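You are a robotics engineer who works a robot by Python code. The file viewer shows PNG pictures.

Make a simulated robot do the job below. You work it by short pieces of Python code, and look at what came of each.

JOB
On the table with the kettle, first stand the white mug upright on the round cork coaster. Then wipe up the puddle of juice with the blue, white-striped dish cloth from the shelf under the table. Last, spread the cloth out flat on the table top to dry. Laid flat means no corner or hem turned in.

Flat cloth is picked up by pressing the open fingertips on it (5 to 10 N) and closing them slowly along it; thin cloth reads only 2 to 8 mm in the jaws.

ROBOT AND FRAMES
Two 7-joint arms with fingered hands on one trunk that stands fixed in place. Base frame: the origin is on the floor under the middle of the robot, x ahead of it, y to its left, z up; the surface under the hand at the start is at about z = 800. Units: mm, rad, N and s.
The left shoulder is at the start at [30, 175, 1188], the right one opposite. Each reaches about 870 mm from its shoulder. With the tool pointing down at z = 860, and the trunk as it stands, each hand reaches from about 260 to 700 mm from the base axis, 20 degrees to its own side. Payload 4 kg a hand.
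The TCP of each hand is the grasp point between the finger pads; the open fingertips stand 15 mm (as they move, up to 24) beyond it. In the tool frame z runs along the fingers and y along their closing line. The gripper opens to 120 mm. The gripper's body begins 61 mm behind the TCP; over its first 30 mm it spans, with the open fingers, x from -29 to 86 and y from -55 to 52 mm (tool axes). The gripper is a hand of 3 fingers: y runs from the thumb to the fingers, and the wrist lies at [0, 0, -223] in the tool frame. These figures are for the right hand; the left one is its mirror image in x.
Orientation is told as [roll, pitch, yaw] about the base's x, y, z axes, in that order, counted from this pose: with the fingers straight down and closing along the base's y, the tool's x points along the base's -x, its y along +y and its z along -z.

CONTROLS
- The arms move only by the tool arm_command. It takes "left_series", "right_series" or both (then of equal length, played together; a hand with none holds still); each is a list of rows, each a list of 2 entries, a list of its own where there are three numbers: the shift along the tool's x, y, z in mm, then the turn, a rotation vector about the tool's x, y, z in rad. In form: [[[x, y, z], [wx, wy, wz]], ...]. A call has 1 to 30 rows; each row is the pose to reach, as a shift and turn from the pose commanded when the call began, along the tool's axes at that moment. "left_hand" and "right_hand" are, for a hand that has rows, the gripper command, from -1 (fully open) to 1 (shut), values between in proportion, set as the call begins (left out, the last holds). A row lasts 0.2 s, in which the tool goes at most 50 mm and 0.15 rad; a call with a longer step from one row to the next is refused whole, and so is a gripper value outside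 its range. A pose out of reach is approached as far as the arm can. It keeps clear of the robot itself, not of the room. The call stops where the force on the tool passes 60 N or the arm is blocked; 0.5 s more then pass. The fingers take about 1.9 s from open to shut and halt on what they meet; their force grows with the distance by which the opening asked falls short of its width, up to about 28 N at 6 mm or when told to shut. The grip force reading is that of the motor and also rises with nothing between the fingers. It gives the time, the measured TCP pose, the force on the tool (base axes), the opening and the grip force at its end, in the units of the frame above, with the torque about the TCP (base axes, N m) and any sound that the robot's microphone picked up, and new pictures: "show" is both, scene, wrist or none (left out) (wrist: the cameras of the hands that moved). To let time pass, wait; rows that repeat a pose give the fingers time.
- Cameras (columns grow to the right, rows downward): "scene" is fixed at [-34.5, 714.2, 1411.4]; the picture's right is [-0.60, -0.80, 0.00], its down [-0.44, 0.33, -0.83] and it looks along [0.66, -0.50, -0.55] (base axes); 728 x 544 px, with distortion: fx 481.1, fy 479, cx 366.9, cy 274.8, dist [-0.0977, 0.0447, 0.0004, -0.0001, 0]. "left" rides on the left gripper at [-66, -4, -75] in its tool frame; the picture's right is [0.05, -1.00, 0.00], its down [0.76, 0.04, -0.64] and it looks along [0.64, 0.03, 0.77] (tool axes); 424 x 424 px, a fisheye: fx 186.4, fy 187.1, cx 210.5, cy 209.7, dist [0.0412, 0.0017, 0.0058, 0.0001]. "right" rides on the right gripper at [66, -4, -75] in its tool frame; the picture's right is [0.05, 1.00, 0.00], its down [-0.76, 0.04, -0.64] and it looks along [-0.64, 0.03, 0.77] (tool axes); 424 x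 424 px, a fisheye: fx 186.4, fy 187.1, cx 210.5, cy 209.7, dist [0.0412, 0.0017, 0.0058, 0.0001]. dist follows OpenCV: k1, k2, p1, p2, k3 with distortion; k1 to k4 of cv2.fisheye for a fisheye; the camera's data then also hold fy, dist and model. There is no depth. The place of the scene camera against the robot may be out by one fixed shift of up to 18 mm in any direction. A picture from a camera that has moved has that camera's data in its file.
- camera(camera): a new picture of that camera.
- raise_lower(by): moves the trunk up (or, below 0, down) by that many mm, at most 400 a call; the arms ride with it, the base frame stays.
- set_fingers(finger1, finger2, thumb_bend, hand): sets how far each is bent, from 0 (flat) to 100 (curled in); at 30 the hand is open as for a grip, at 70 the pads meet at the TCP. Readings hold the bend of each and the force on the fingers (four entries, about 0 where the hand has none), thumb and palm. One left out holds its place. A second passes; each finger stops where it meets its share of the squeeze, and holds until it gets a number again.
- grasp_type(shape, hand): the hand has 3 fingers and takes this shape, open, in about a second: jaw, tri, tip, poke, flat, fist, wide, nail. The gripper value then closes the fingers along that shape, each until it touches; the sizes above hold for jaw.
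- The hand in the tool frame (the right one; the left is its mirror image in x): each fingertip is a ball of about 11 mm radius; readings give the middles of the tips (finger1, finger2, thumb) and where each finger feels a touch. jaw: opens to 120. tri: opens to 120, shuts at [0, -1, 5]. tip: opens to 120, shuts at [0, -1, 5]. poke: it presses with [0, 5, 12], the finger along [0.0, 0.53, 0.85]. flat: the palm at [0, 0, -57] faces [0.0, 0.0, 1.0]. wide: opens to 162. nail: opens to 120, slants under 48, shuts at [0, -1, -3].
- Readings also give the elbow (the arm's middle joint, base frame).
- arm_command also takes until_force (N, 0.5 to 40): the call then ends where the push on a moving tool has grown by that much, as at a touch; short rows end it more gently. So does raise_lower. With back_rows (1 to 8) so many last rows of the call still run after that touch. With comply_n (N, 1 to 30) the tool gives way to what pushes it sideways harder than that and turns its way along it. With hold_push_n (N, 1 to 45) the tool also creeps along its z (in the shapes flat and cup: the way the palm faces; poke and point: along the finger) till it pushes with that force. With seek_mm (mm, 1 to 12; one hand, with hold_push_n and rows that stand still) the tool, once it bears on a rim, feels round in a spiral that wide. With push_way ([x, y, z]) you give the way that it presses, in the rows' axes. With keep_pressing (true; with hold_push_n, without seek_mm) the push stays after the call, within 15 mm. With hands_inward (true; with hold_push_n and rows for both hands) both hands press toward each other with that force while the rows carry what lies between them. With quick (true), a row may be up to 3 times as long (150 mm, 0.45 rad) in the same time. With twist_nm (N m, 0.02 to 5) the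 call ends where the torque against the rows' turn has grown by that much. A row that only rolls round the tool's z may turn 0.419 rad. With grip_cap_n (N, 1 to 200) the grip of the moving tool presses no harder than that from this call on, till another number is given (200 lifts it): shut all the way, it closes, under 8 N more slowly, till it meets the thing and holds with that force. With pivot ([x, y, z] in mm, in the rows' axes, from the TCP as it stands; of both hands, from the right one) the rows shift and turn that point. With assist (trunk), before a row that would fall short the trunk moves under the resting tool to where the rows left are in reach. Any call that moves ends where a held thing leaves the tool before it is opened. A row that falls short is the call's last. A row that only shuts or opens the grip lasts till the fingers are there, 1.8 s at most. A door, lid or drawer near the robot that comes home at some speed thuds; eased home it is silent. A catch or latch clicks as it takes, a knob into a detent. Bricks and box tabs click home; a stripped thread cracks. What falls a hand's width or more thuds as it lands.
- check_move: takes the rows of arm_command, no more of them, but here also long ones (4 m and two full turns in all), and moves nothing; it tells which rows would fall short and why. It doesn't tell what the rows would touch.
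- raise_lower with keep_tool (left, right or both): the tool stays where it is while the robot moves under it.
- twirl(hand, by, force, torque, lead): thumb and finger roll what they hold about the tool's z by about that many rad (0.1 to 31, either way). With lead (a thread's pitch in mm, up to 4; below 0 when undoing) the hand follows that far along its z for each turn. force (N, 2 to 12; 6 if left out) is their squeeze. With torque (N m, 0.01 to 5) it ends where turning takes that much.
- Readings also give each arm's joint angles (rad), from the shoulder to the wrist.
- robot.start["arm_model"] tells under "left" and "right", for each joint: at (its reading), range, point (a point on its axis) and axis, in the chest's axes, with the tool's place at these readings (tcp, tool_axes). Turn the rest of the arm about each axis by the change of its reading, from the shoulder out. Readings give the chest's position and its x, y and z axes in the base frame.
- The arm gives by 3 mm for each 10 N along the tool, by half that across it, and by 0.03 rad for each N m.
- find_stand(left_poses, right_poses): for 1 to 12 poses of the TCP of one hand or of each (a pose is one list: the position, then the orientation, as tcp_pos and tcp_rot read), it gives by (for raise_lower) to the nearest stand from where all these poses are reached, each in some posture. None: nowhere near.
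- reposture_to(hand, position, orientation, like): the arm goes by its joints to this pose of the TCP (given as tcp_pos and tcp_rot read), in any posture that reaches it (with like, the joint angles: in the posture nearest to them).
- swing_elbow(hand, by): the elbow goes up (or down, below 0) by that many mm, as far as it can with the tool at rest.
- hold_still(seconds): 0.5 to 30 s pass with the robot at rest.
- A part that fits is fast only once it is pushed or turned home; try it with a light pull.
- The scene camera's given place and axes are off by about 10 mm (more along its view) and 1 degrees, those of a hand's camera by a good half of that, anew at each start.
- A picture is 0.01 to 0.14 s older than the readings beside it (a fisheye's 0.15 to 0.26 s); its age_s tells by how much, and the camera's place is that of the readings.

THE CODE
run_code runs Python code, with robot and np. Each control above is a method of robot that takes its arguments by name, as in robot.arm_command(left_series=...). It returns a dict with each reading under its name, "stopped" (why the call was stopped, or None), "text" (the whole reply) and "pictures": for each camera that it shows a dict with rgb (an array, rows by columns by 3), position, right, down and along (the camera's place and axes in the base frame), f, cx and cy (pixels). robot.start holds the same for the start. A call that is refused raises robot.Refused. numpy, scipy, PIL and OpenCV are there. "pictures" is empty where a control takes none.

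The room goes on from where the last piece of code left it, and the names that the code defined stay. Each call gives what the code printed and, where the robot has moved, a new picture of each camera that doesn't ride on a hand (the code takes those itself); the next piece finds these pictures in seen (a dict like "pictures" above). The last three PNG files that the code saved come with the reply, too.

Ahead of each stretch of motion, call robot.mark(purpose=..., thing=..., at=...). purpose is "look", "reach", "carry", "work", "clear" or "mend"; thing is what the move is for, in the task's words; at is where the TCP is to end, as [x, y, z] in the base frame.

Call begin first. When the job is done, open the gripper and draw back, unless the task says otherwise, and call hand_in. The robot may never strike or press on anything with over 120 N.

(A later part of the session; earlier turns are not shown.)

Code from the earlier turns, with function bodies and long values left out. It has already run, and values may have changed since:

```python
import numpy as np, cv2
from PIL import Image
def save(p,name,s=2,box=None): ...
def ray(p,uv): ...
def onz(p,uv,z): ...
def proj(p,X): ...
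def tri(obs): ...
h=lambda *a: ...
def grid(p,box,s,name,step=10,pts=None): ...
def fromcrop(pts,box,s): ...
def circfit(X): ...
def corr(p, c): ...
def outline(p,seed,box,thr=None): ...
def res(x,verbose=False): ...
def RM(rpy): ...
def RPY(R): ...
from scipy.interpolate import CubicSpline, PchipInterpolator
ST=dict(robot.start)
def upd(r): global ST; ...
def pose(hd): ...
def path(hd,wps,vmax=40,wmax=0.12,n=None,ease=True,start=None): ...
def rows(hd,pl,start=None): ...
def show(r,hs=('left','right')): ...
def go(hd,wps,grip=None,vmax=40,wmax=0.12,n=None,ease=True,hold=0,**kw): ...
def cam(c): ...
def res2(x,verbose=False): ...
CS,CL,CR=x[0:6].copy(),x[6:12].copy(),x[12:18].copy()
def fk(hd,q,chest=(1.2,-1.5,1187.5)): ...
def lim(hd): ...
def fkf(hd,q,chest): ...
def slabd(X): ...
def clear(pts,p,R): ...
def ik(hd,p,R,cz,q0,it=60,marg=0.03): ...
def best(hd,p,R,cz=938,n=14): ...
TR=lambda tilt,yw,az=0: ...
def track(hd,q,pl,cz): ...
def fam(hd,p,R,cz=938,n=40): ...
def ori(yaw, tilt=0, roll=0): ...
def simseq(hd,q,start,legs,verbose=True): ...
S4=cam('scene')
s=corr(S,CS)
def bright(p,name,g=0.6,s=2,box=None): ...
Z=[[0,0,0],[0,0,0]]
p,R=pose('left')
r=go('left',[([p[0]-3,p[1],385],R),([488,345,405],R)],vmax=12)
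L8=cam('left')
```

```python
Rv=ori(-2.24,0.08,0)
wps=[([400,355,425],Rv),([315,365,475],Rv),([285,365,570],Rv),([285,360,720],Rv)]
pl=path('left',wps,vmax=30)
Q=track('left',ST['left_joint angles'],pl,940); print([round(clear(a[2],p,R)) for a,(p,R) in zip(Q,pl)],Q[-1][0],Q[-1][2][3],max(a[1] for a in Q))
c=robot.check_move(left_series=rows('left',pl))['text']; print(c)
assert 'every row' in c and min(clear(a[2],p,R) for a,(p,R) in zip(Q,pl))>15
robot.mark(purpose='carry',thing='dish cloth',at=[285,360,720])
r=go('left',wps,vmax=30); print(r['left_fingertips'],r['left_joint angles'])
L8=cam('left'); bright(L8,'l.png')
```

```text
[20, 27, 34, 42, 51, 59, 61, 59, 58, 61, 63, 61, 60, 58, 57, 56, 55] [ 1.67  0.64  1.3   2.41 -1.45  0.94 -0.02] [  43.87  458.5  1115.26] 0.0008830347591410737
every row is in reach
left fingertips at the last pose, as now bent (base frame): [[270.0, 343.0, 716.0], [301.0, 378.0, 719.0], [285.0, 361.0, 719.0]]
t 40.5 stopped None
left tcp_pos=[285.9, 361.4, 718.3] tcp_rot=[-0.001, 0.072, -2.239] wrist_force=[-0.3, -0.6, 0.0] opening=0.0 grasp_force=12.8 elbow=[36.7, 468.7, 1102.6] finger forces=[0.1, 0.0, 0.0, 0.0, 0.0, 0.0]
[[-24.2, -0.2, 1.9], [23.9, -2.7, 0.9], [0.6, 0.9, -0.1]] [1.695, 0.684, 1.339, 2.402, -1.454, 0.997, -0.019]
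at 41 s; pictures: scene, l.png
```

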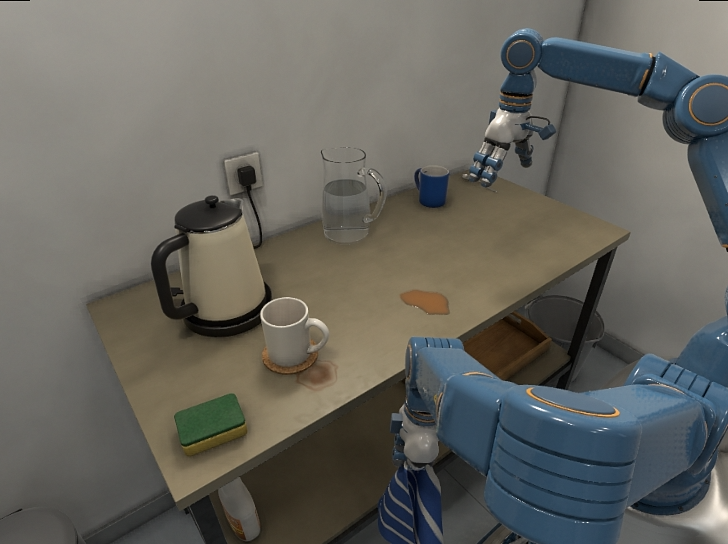

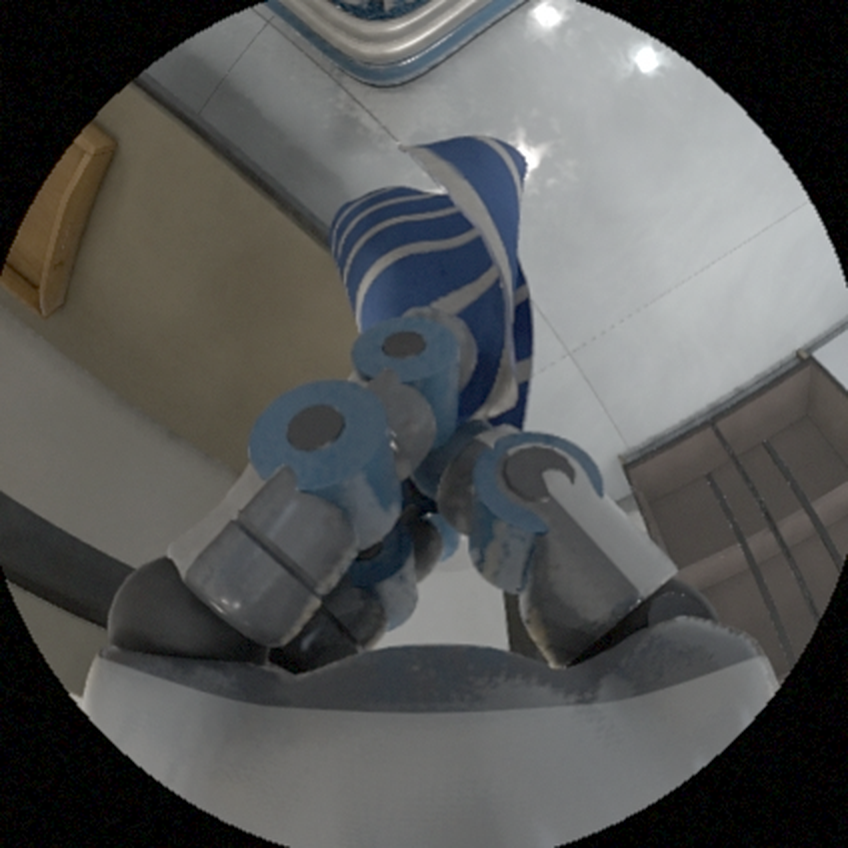

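```python
robot.mark(purpose='carry',thing='dish cloth',at=[285,360,1008])
r=upd(robot.raise_lower(by=290,keep_tool='right')); show(r); print(r['chest position'],r['left_fingertips'],r['left_joint angles'])
cz=r['chest position'][2]
for R1 in (Rv,ori(-2.24,0.3,-0.25),ori(-2.24,0.35,0)):
    wps=[([310,320,1130],Rv),([380,230,1210],R1),([490,135,1215],R1)]
    pl=path('left',wps,vmax=30); Q=track('left',ST['left_joint angles'],pl,cz); print(R1[:,2],Q[-1][0],Q[-1][2][3],Q[-1][2][5],max(a[1] for a in Q))
    print(robot.check_move(left_series=rows('left',pl))['text'][:200])
L8=cam('left'); bright(L8,'l.png',0.8); R8=cam('right'); save(R8,'r.png',2)
```

```text
t 45.5 stopped None
left tcp_pos=[285.2, 362.2, 1009.3] tcp_rot=[-0.001, 0.072, -2.239] wrist_force=[-1.0, 0.4, -1.1] opening=0.0 grasp_force=12.9 elbow=[39.0, 467.5, 1392.0] finger forces=[0.0, 0.0, 0.0, 0.0, 0.0, 0.0]
right tcp_pos=[511.2, -68.8, 1037.4] tcp_rot=[0.0, 0.001, 0.001] wrist_force=[-0.1, -0.5, -0.5] opening=120.2 grasp_force=0.0 elbow=[296.3, -219.7, 1427.2] finger forces=[0.1, 0.0, 0.0, 0.1, 0.1, 0.0]
[1.3, 0.1, 1226.4] [[-24.2, -0.2, 1.9], [23.8, -3.6, -0.6], [0.6, 0.9, -0.1]] [1.698, 0.681, 1.344, 2.402, -1.449, 0.997, -0.024]
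[ 0.05  0.06 -1.  ] [ 0.46  0.69  1.1   1.6  -0.97  1.52  0.14] [ 245.57  323.96 1434.61] [ 479.01  121.07 1436.89] 0.00018439828372009536
every row is in reach
left fingertips at the last pose, as now bent (base frame): [[473.0, 114.0, 1211.0], [501.0, 153.0, 1217.0], [490.0, 132.0, 1215.0]]
[ 0.37  0.07 -0.93] [ 0.58  0.49  1.13  1.92 -1.14  1.14  0.28] [ 190.75  333.8  1473.08] [ 407.31  119.19 1421.06] 0.0007319478703668408
every row is in reach
left fingertips at the last pose, as now bent (base frame): [[475.0, 115.0, 1206.0], [501.0, 152.0, 1222.0], [490.0, 132.0, 1215.0]]
[ 0.21  0.27 -0.94] [ 2.07 -0.6   2.16  1.74 -0.2   0.94 -0.38] [ 154.22  107.98 1530.72] [ 442.7    75.16 1424.12] 0.0005292601049491729
every row is in reach
left fingertips at the last pose, as now bent (base frame): [[475.0, 116.0, 1205.0], [501.0, 152.0, 1224.0], [490.0, 132.0, 1215.0]]
at 46 s; pictures: scene, l.png, r.png
```

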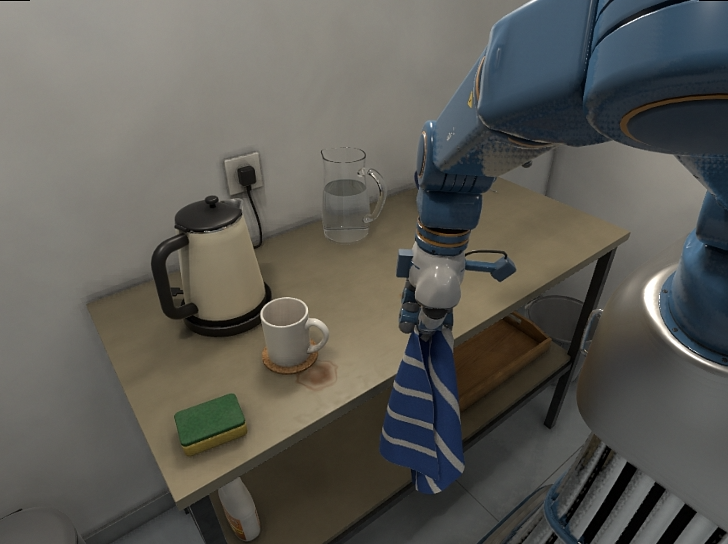

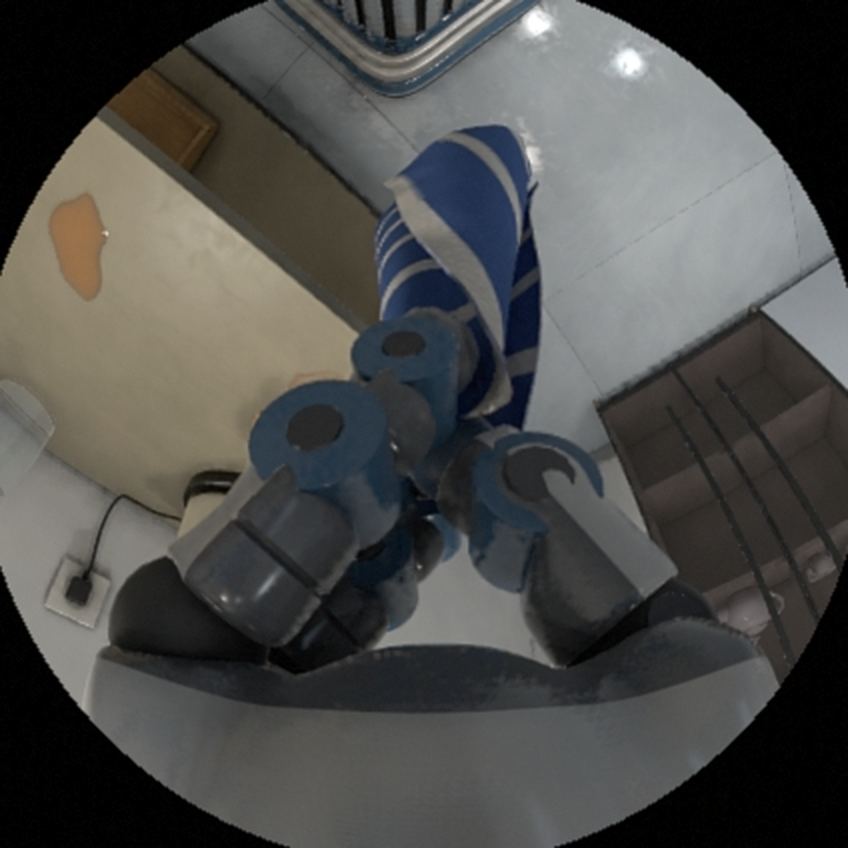

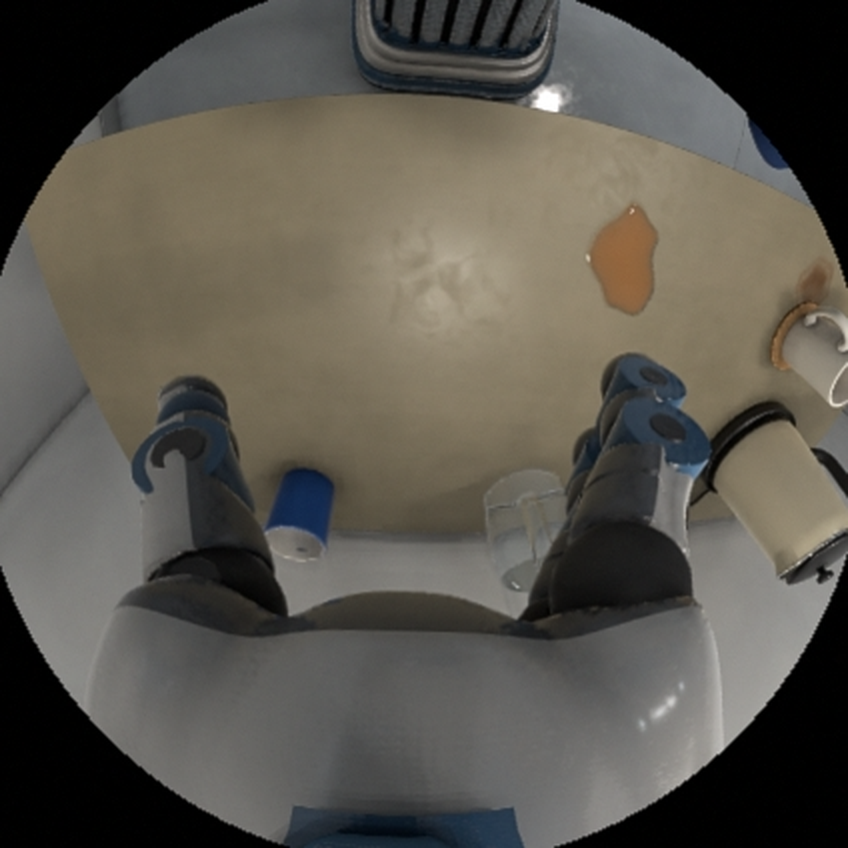

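```python
S8=cam('scene'); L8=cam('left')
grid(S8,(360,300,490,510),5,'s.png',20); grid(L8,(160,40,300,230),5,'l.png',20)
```

```text
at 50 s; pictures: s.png, l.png
```

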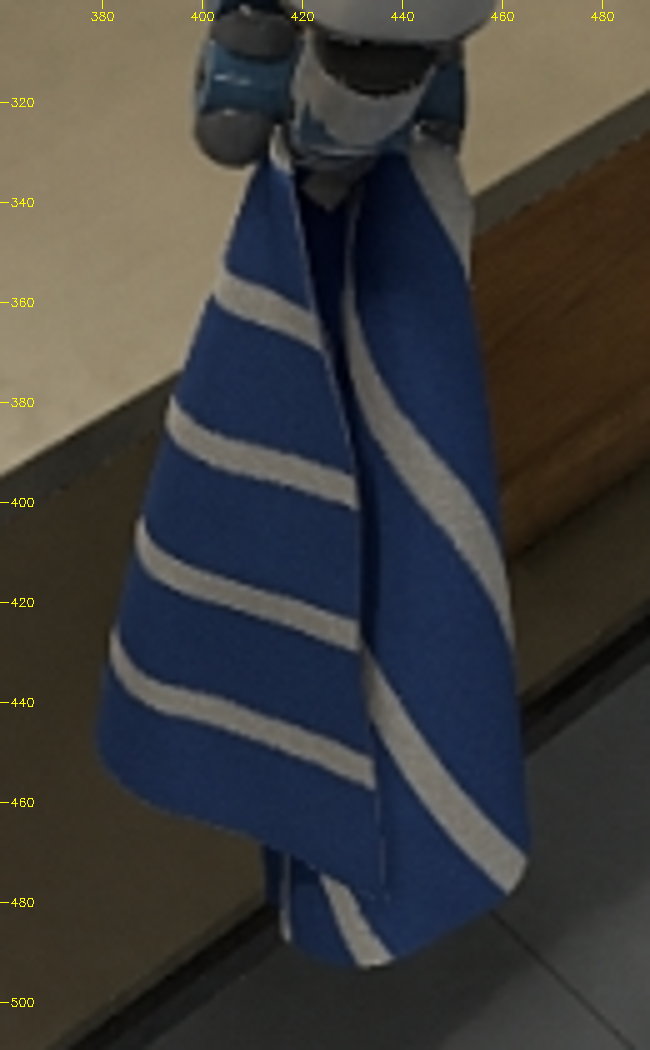

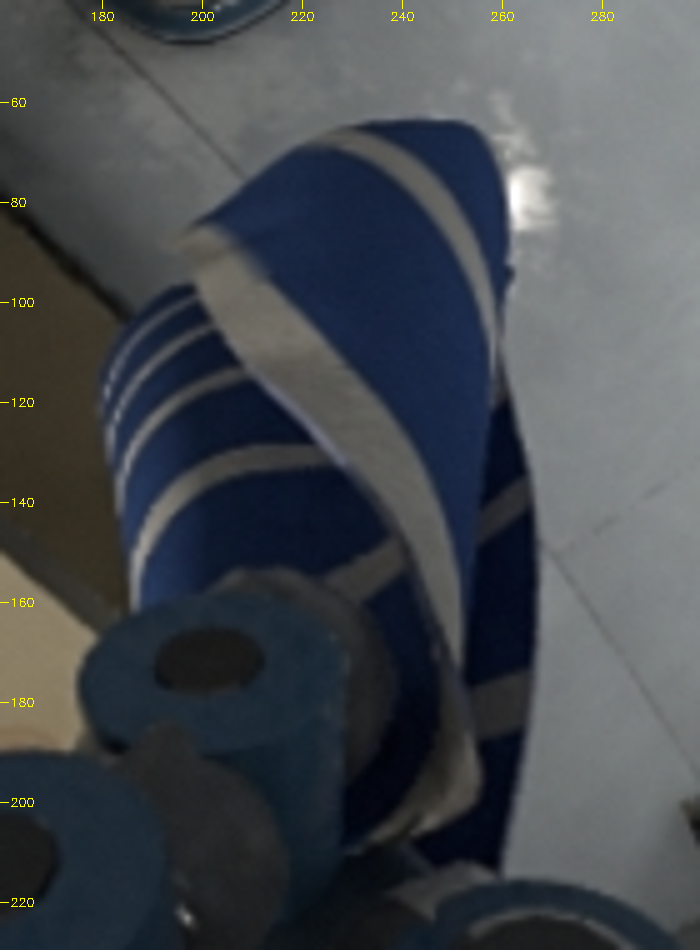

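```python
def go2(wl,wr,n=None,vmax=40,wmax=0.12,hold=0,check=True,run=True,ease=True,**kw):
    if n is None: n=max(len(path('left',wl,vmax,wmax)),len(path('right',wr,vmax,wmax)))
    pl=path('left',wl,vmax,wmax,n,ease); pr=path('right',wr,vmax,wmax,n,ease); pl+=[pl[-1]]*hold; pr+=[pr[-1]]*hold
    a=dict(left_series=rows('left',pl),right_series=rows('right',pr))
    if check:
        cz=ST['chest position'][2]
        for hd,pp in (('left',pl),('right',pr)):
            Q=track(hd,ST[hd+'_joint angles'],pp,cz); print(hd,len(pp),Q[-1][0],'el',Q[-1][2][3].round(),'wr',Q[-1][2][5].round(),'err',round(max(b[1] for b in Q),4),'maxdq',np.abs(np.diff([b[0] for b in Q],axis=0)).max().round(2) if len(Q)>1 else 0)
        c=robot.check_move(**a)['text']; print(c.split('\n')[0] if 'every row' in c else c)
        if run: assert 'every row' in c
    if not run: return pl,pr
    r=upd(robot.arm_command(**a,**kw)); show(r); return r
Rw=ori(-2.24,0,0)
wl=[([305,335,1120],Rv),([390,275,1185],Rv),([495,235,1175],Rw),([505,195,1125],Rw),([505,115,1020],Rw),([505,35,930],Rw)]
wr=[([470,-190,1050],ori(-0.9,0.5)),([400,-250,1030],ori(-2.0,1.2))]
_=go2(wl,wr,vmax=30,run=False)
```

```text
left 25 [ 0.32  1.26  0.8   1.59 -1.38  1.14  0.44] el [ 347.  272. 1273.] wr [ 505.   35. 1153.] err 0.0005 maxdq 0.2
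right 25 [ 1.12  0.71  0.4   2.02  0.8   0.9  -1.08] el [ 149. -454. 1372.] wr [ 314. -439. 1111.] err 0.0004 maxdq 0.08
every row is in reach
at 53 s; pictures: scene
```

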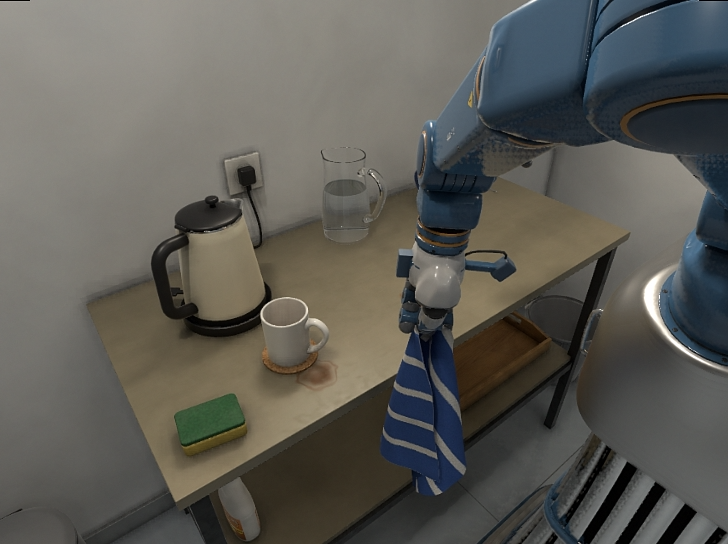

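```python
robot.mark(purpose='carry',thing='dish cloth',at=[505,35,930])
r=go2(wl,wr,vmax=30,check=False); print(r['left_fingertips'])
S9=cam('scene'); L9=cam('left'); R9=cam('right'); save(S9,'s.png',4,(320,130,560,370)); save(L9,'l.png'); save(R9,'r.png')
```

```text
t 58.4 stopped None
left tcp_pos=[504.5, 34.5, 928.0] tcp_rot=[0.002, 0.008, -2.238] wrist_force=[0.0, -0.2, 0.1] opening=0.0 grasp_force=12.2 elbow=[350.5, 271.6, 1266.6] finger forces=[0.1, 0.1, 0.0, 0.0, 0.0, 0.1]
right tcp_pos=[399.7, -250.0, 1032.6] tcp_rot=[0.0, 1.196, -2.001] wrist_force=[-0.1, -0.8, 0.0] opening=120.2 grasp_force=0.0 elbow=[149.4, -451.6, 1372.7] finger forces=[0.0, 0.1, 0.0, 0.0, 0.0, 0.1]
[[-24.2, -0.2, 1.9], [23.7, -2.8, 1.0], [0.6, 0.9, -0.1]]
at 59 s; pictures: scene, s.png, l.png, r.png
```

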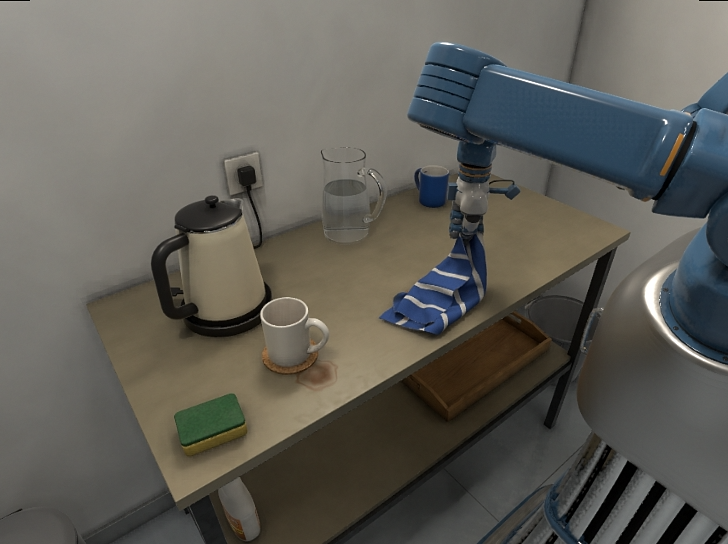

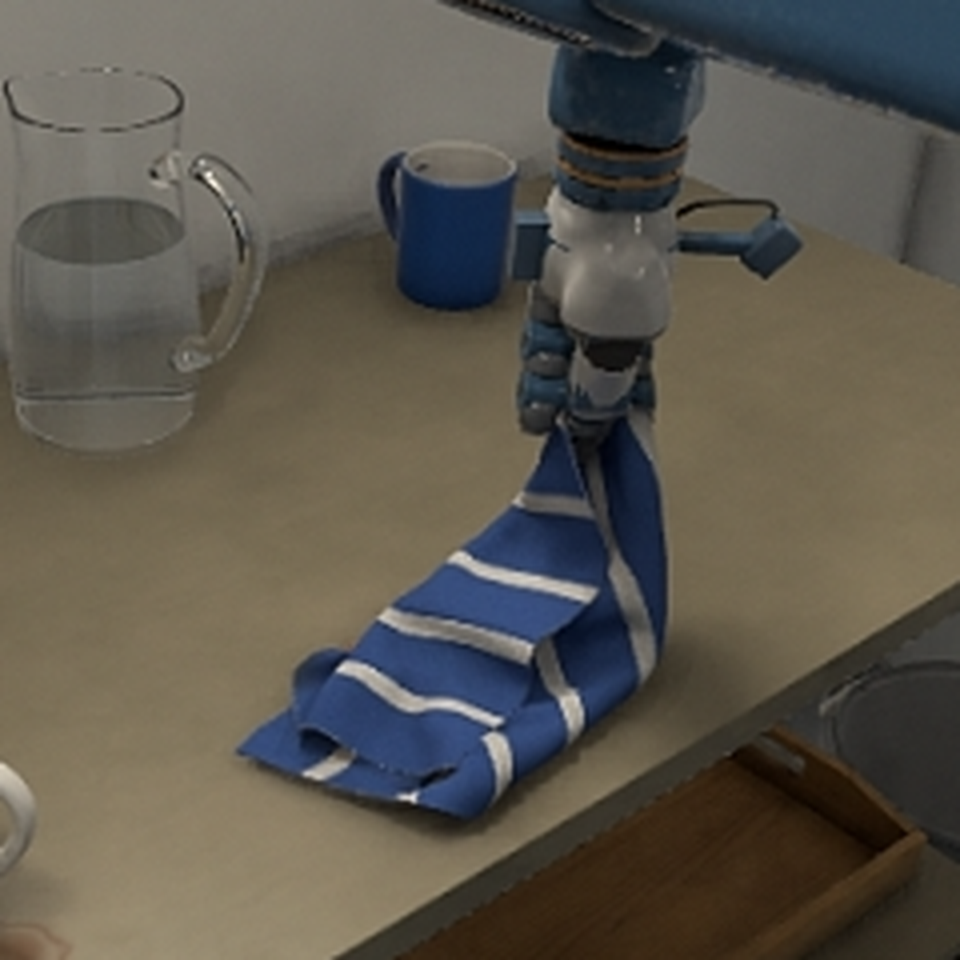

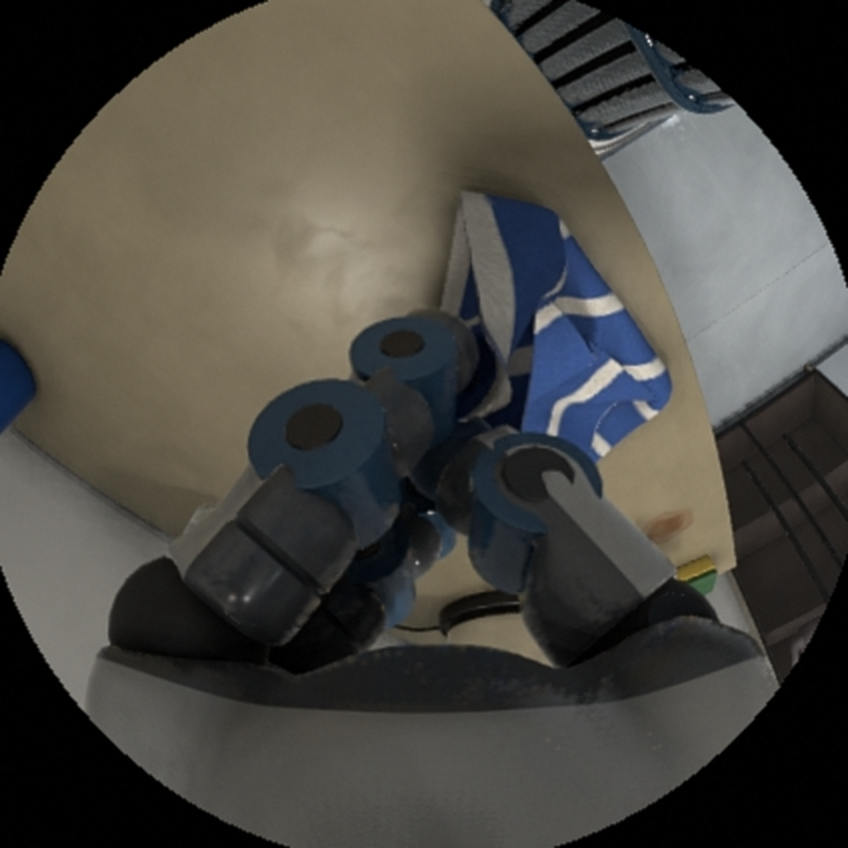

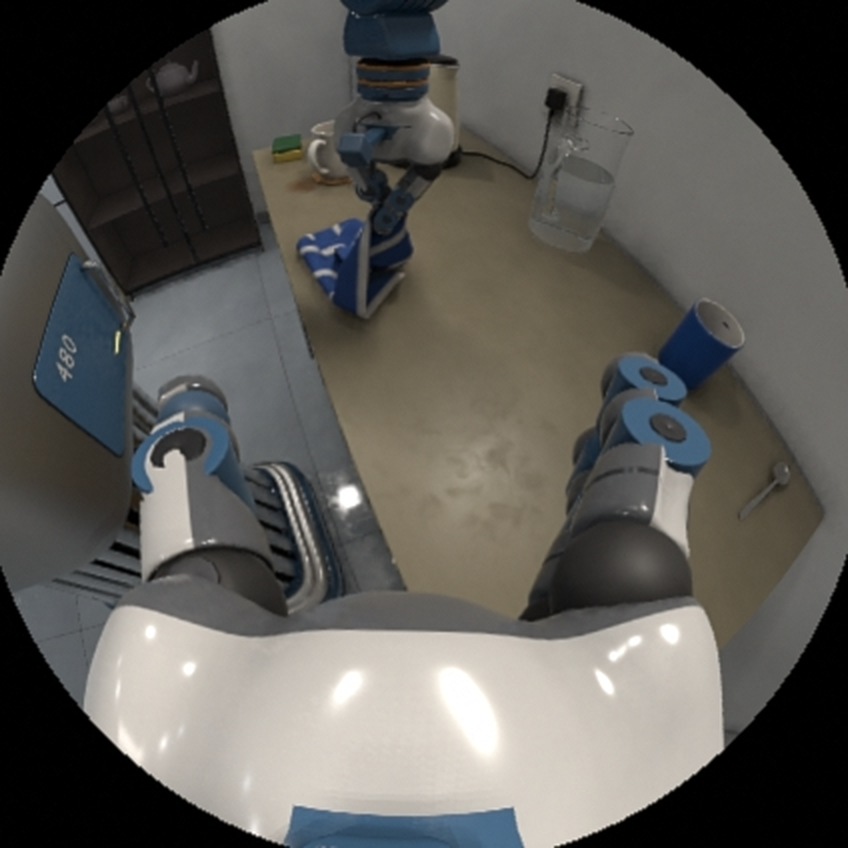

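```python
robot.mark(purpose='work',thing='puddle of juice',at=[505,120,818])
r=go('left',[([505,80,880],Rw),([505,118,840],Rw)],vmax=25)
r=go('left',[([505,120,805],Rw)],n=7,ease=False,until_force=4); print(r.get('left_touch'),r['left_fingertips'])
S9=cam('scene'); L9=cam('left'); R9=cam('right'); save(S9,'s.png',4,(320,130,560,370)); save(L9,'l.png'); save(R9,'r.png',5,(110,60,270,220))
```

```text
t 60.5 stopped None
left tcp_pos=[506.9, 117.3, 843.0] tcp_rot=[0.001, -0.003, -2.239] wrist_force=[-1.2, 0.3, -0.3] opening=0.0 grasp_force=12.6 elbow=[334.0, 315.7, 1223.3] finger forces=[0.0, 0.0, 0.0, 0.0, 0.1, 0.0]
t 62.4 stopped stopped in row 6 (left hand): the force on the tool changed by as much as was asked; the commanded pose now lies on the row's line, as far along as the tool got
left tcp_pos=[503.8, 120.1, 819.8] tcp_rot=[0.003, -0.003, -2.239] wrist_force=[0.8, 1.1, 0.9] opening=0.0 grasp_force=16.9 elbow=[337.0, 316.7, 1209.5] finger forces=[0.0, 0.0, 0.1, 0.1, 0.0, 0.0]
None [[-23.3, -2.3, 1.3], [24.2, -4.8, -0.1], [0.4, 1.4, -1.0]]
at 63 s; pictures: scene, s.png, l.png, r.png
```

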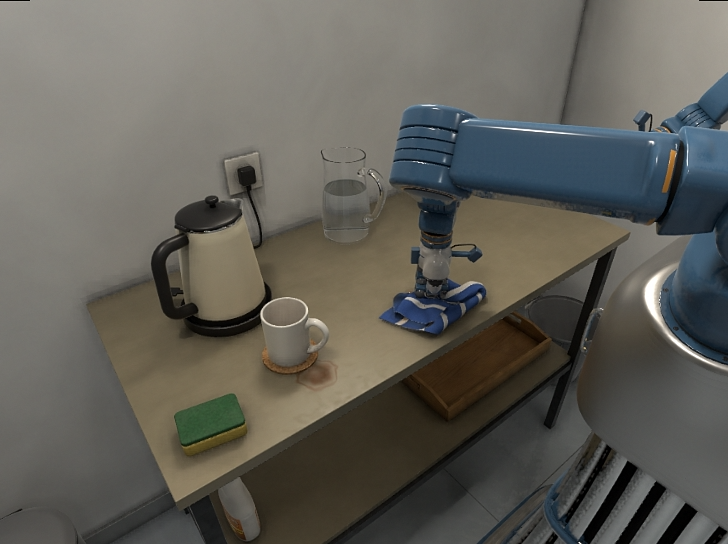

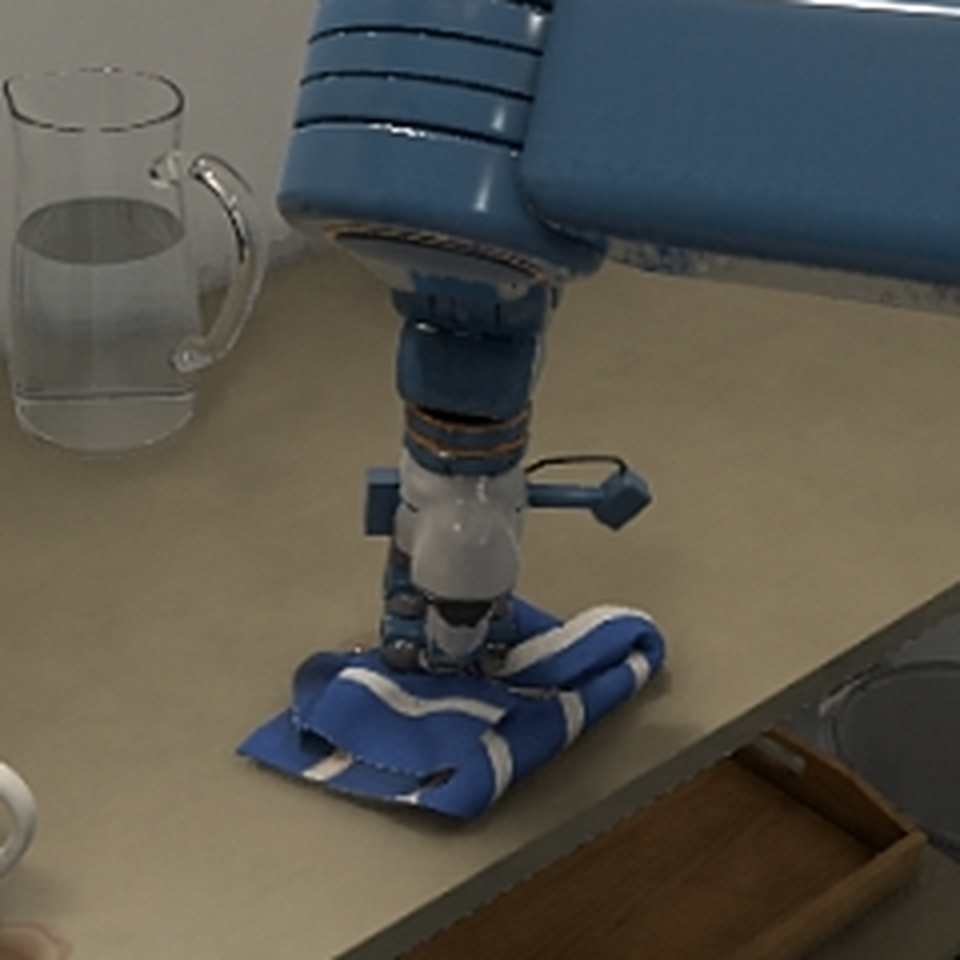

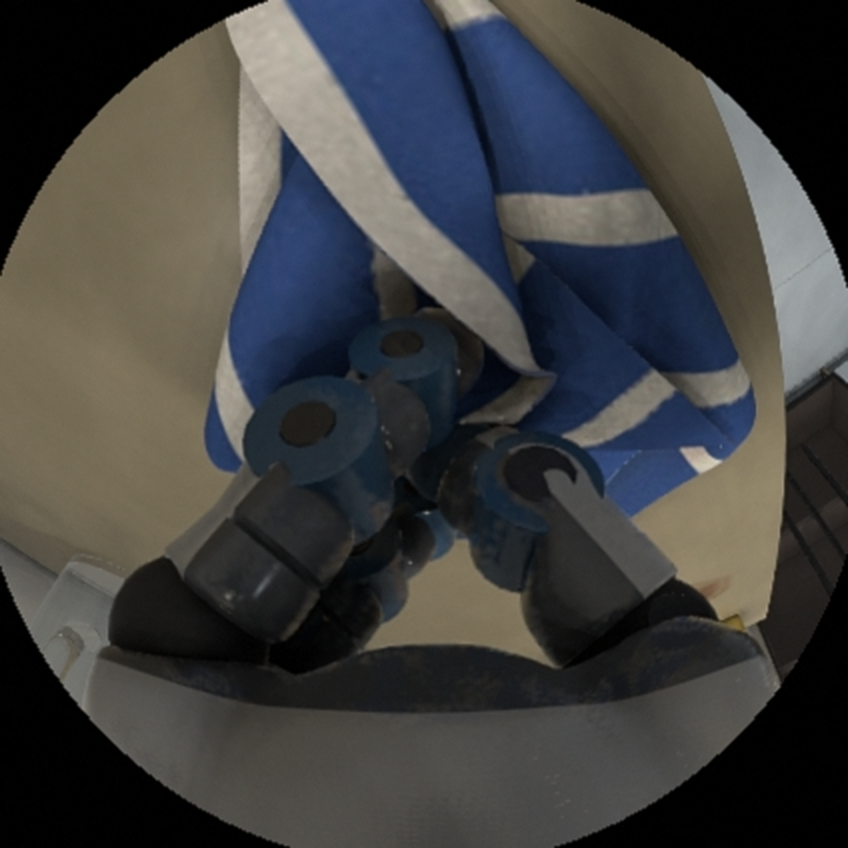

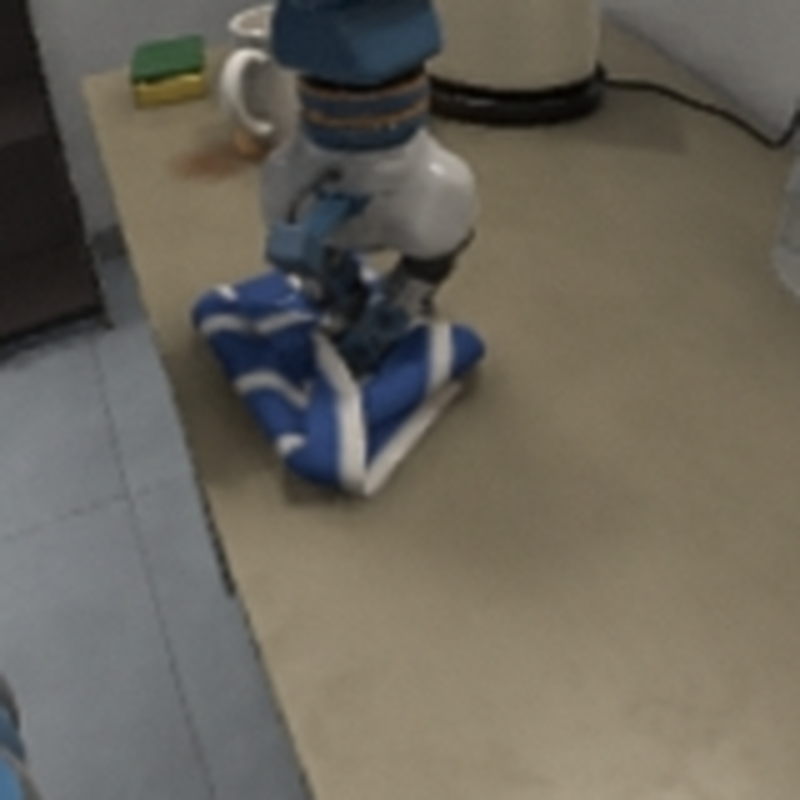

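```python
p,R=pose('left')
th=np.linspace(0,4*np.pi,31)[1:]
pl=[]
for a in th:
    k=min(1,a/(np.pi*0.6))*(1 if a<2.5*np.pi else 1-0.35*(a-2.5*np.pi)/(1.5*np.pi))
    c=p[:2]+(np.array([515,130])-p[:2])*min(1,a/2)
    pl.append((np.r_[c+k*np.array([48*np.sin(a),-36*np.cos(a)]),p[2]],R))
print(np.linalg.norm(np.diff([b[0] for b in pl],axis=0),axis=1).max())
r=upd(robot.arm_command(left_series=rows('left',pl),hold_push_n=6)); show(r,('left',)); print(r['left_fingertips'])
S9=cam('scene'); L9=cam('left'); R9=cam('right'); save(S9,'s.png',4,(320,130,560,370)); save(L9,'l.png'); save(R9,'r.png',5,(110,60,270,220))
```

```text
19.959522318504924
t 69.9 stopped None
left tcp_pos=[514.9, 106.4, 813.0] tcp_rot=[-0.001, -0.007, -2.24] wrist_force=[-1.9, 0.4, 4.3] opening=0.0 grasp_force=27.6 elbow=[343.6, 289.3, 1218.0] finger forces=[0.0, 0.1, 0.1, 0.1, 0.0, 0.0]
[[-25.0, -6.0, -2.0], [21.1, -9.8, -5.0], [0.7, 4.1, -3.3]]
at 70 s; pictures: scene, s.png, l.png, r.png
```

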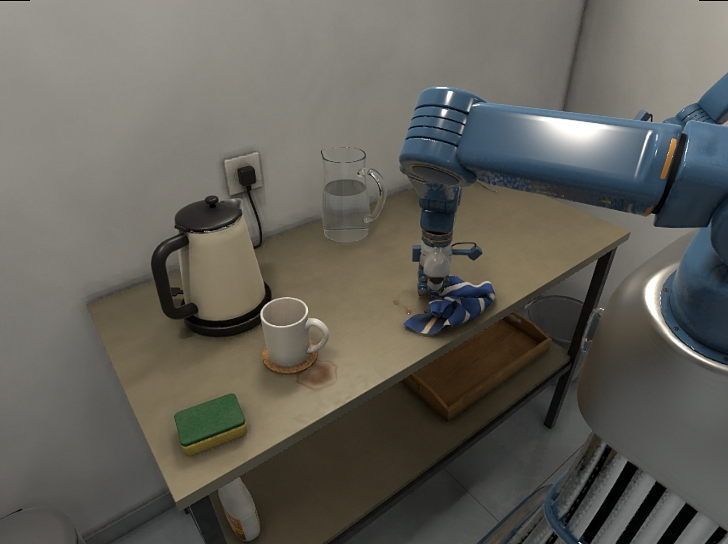

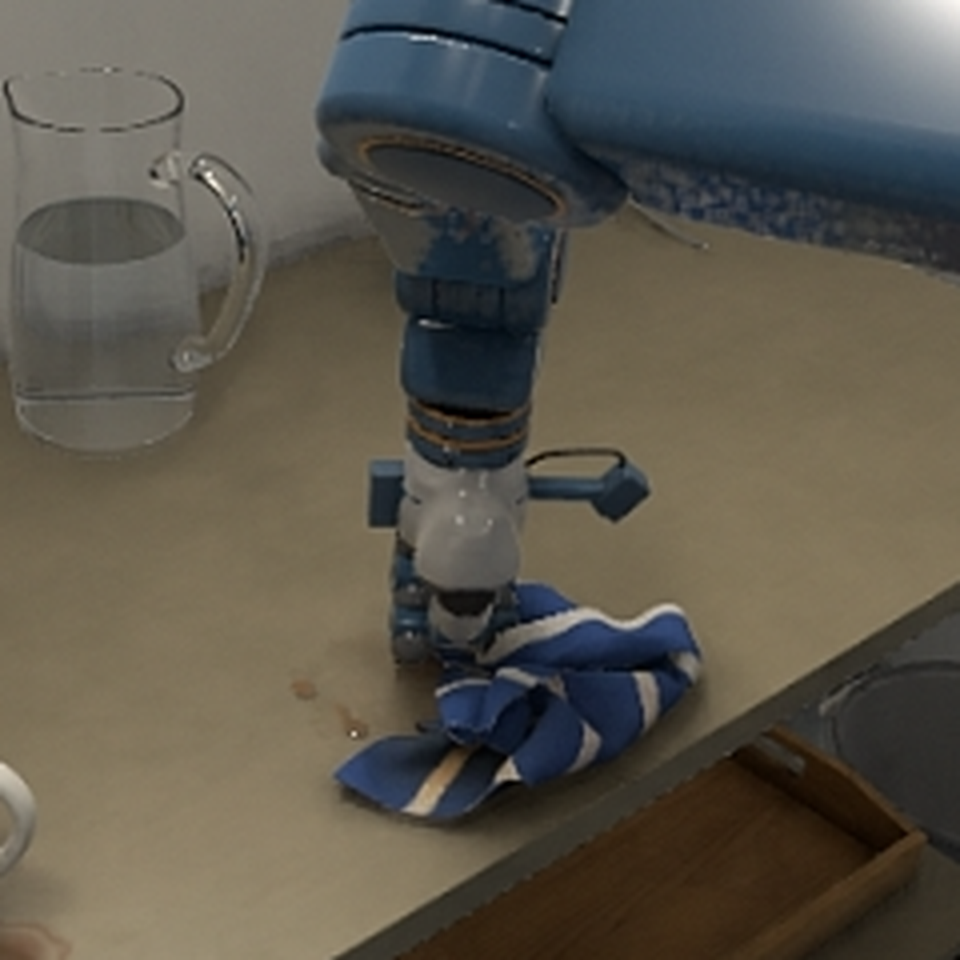

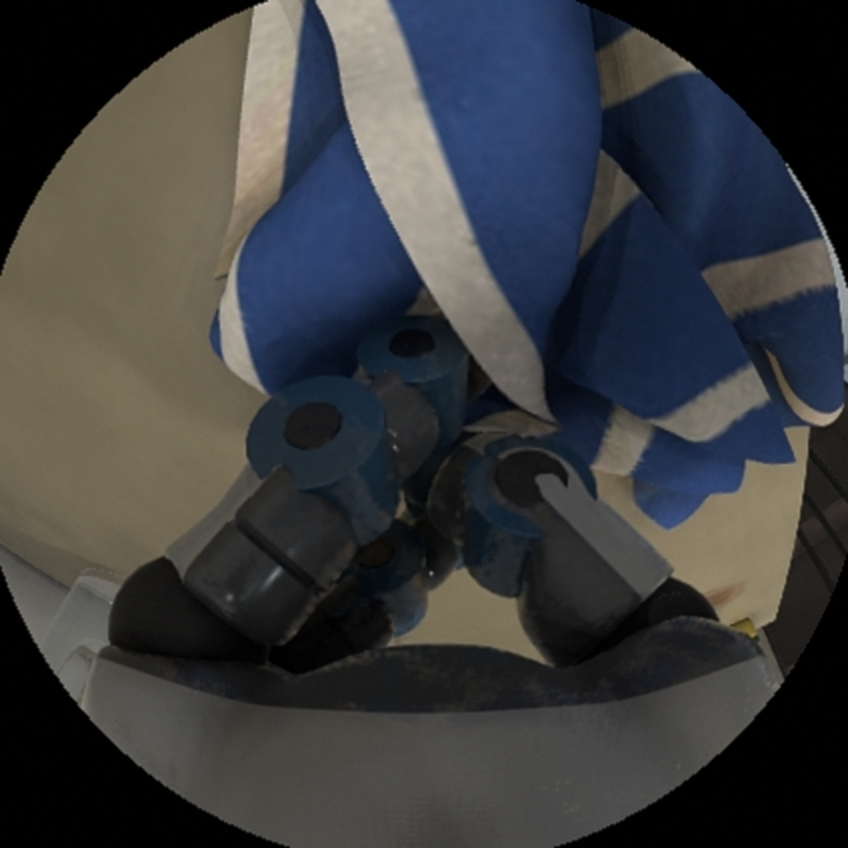

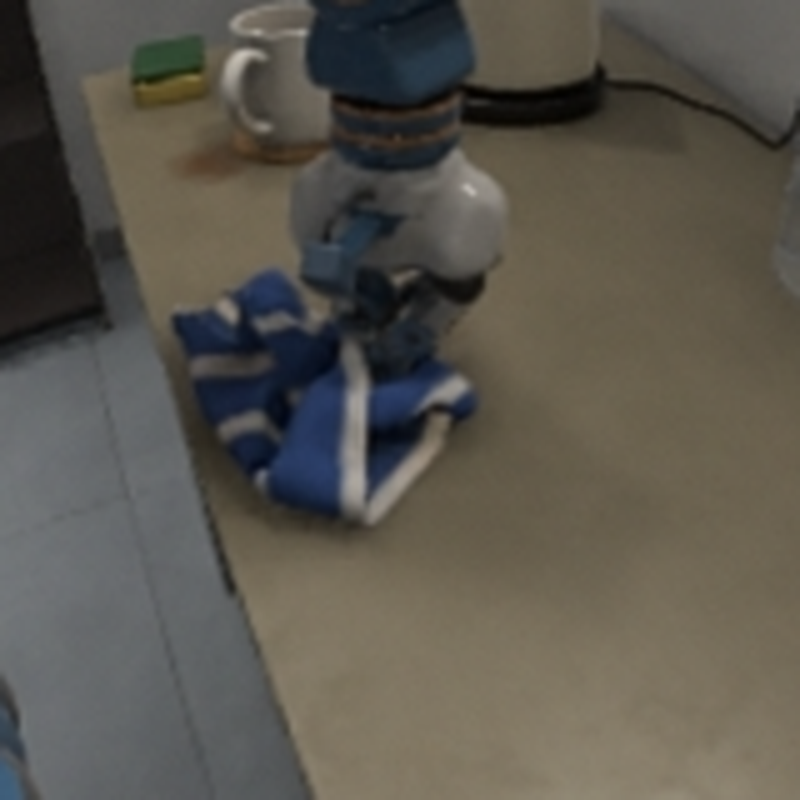

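```python
print(onz(s,fromcrop([303,688,355,728,405,690],(320,130),4),796))
p,R=pose('left'); z=p[2]
pts=np.array([p[:2],[500,150],[512,195],[550,215],[590,200],[605,160],[590,110],[570,50],[555,-10],[545,-50]])
d=np.r_[0,np.cumsum(np.linalg.norm(np.diff(pts,axis=0),axis=1))]; cs=CubicSpline(d,pts,bc_type='natural')
n=26; v=np.ones(n); v[0]=v[-1]=.4; uu=np.cumsum(v)/v.sum()*d[-1]
pl=[(np.r_[cs(a),z],R) for a in uu]
robot.mark(purpose='work',thing='puddle of juice',at=[545,-50,z])
r=upd(robot.arm_command(left_series=rows('left',pl),hold_push_n=3)); show(r,('left',)); print(r['left_fingertips'])
S9=cam('scene'); L9=cam('left'); R9=cam('right'); save(S9,'s.png',4,(320,130,560,370)); save(L9,'l.png'); save(R9,'r.png',5,(110,60,290,240))
```

```text
[[542.3  182.27 796.  ]
 [501.4  182.66 796.  ]
 [508.75 141.66 796.  ]]
t 75.8 stopped None
left tcp_pos=[545.0, -50.6, 812.2] tcp_rot=[0.0, -0.002, -2.241] wrist_force=[-0.3, 2.1, 4.6] opening=0.0 grasp_force=27.8 elbow=[362.1, 137.9, 1193.0] finger forces=[0.0, 0.0, 0.0, 0.0, 0.1, 0.0]
[[-26.3, -5.4, -2.2], [21.1, -9.8, -5.0], [-0.1, 6.2, -2.6]]
at 76 s; pictures: scene, s.png, l.png, r.png
```

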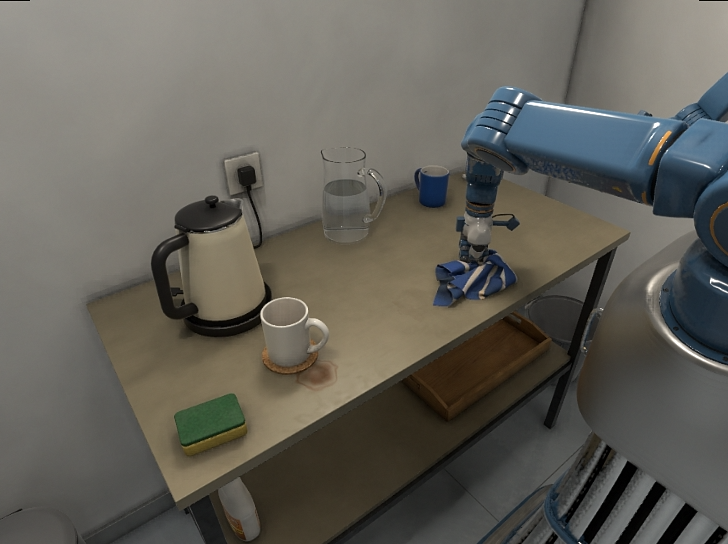

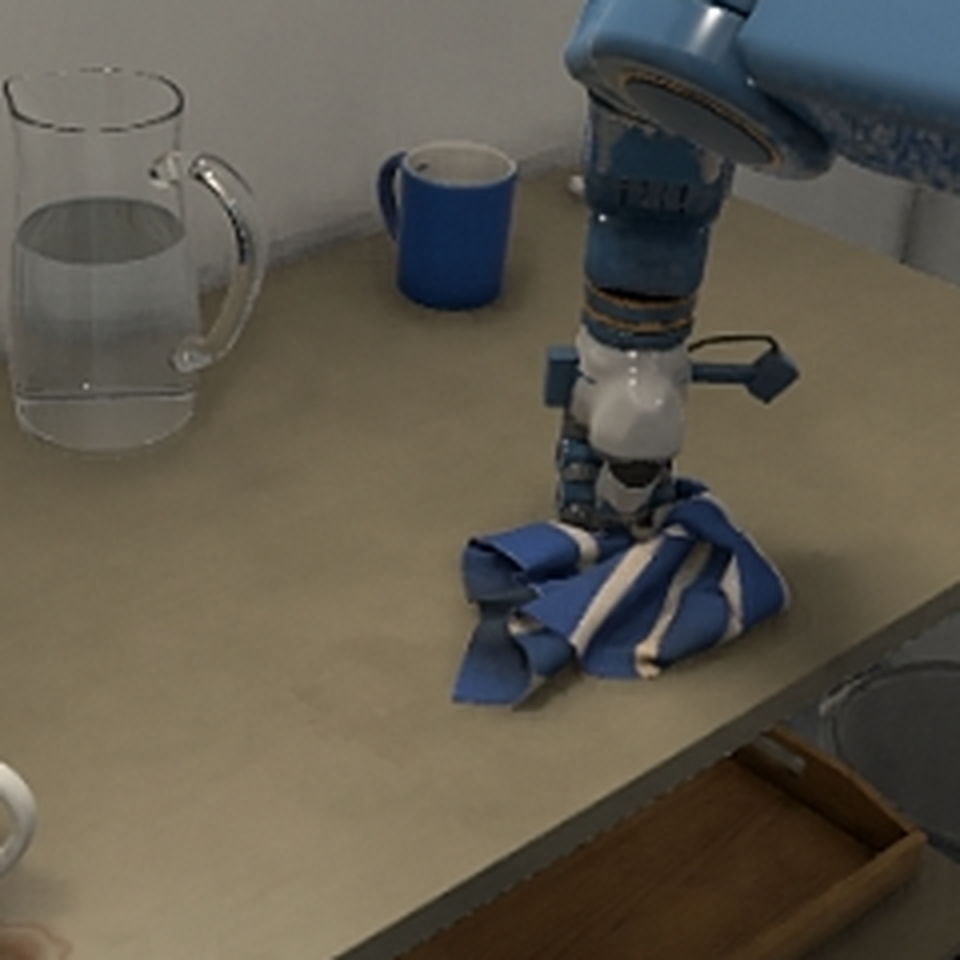

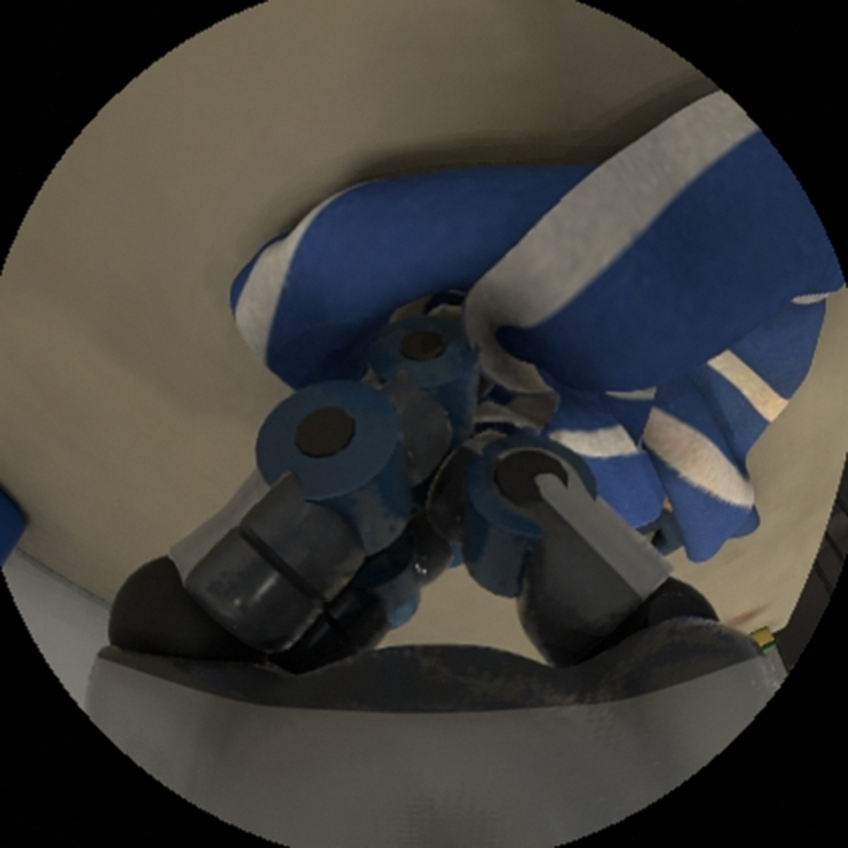

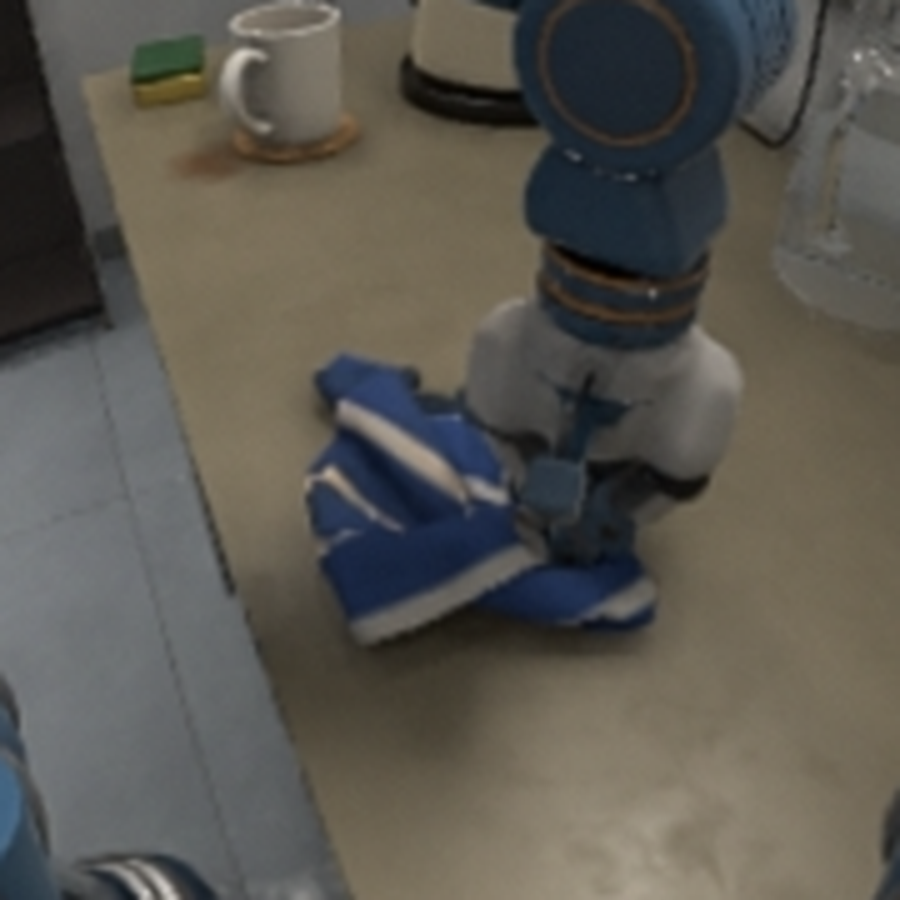

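```python
def avg(c,n=6):
    ps=[cam(c) for _ in range(n)]; q=dict(ps[-1]); q['rgb']=np.mean([p['rgb'] for p in ps],0).round().astype(np.uint8); return q
def topview(p,x0,x1,y0,y1,z=796,sc=2):
    xs=np.arange(x1,x0,-1/sc); ys=np.arange(y1,y0,-1/sc); Y,X=np.meshgrid(ys,xs)
    uv=proj(p,np.c_[X.ravel(),Y.ravel(),np.full(X.size,z)]).astype(np.float32).reshape(*X.shape,2)
    return cv2.remap(p['rgb'],uv[...,0],uv[...,1],cv2.INTER_CUBIC)
Sa=avg('scene')
t1=topview(corr(Sa,CS),380,680,-20,300); t0=topview(corr(S4,CS),380,680,-20,300)
def enh(t,k=5):
    t=t.astype(float); m=np.median(t.reshape(-1,3),0); return np.clip((t-m)*k+128,0,255).astype(np.uint8)
Image.fromarray(np.r_[np.hstack([t0,t1]),np.hstack([enh(t0),enh(t1)])]).save('a.png')
```

```text
at 76 s; pictures: a.png
```

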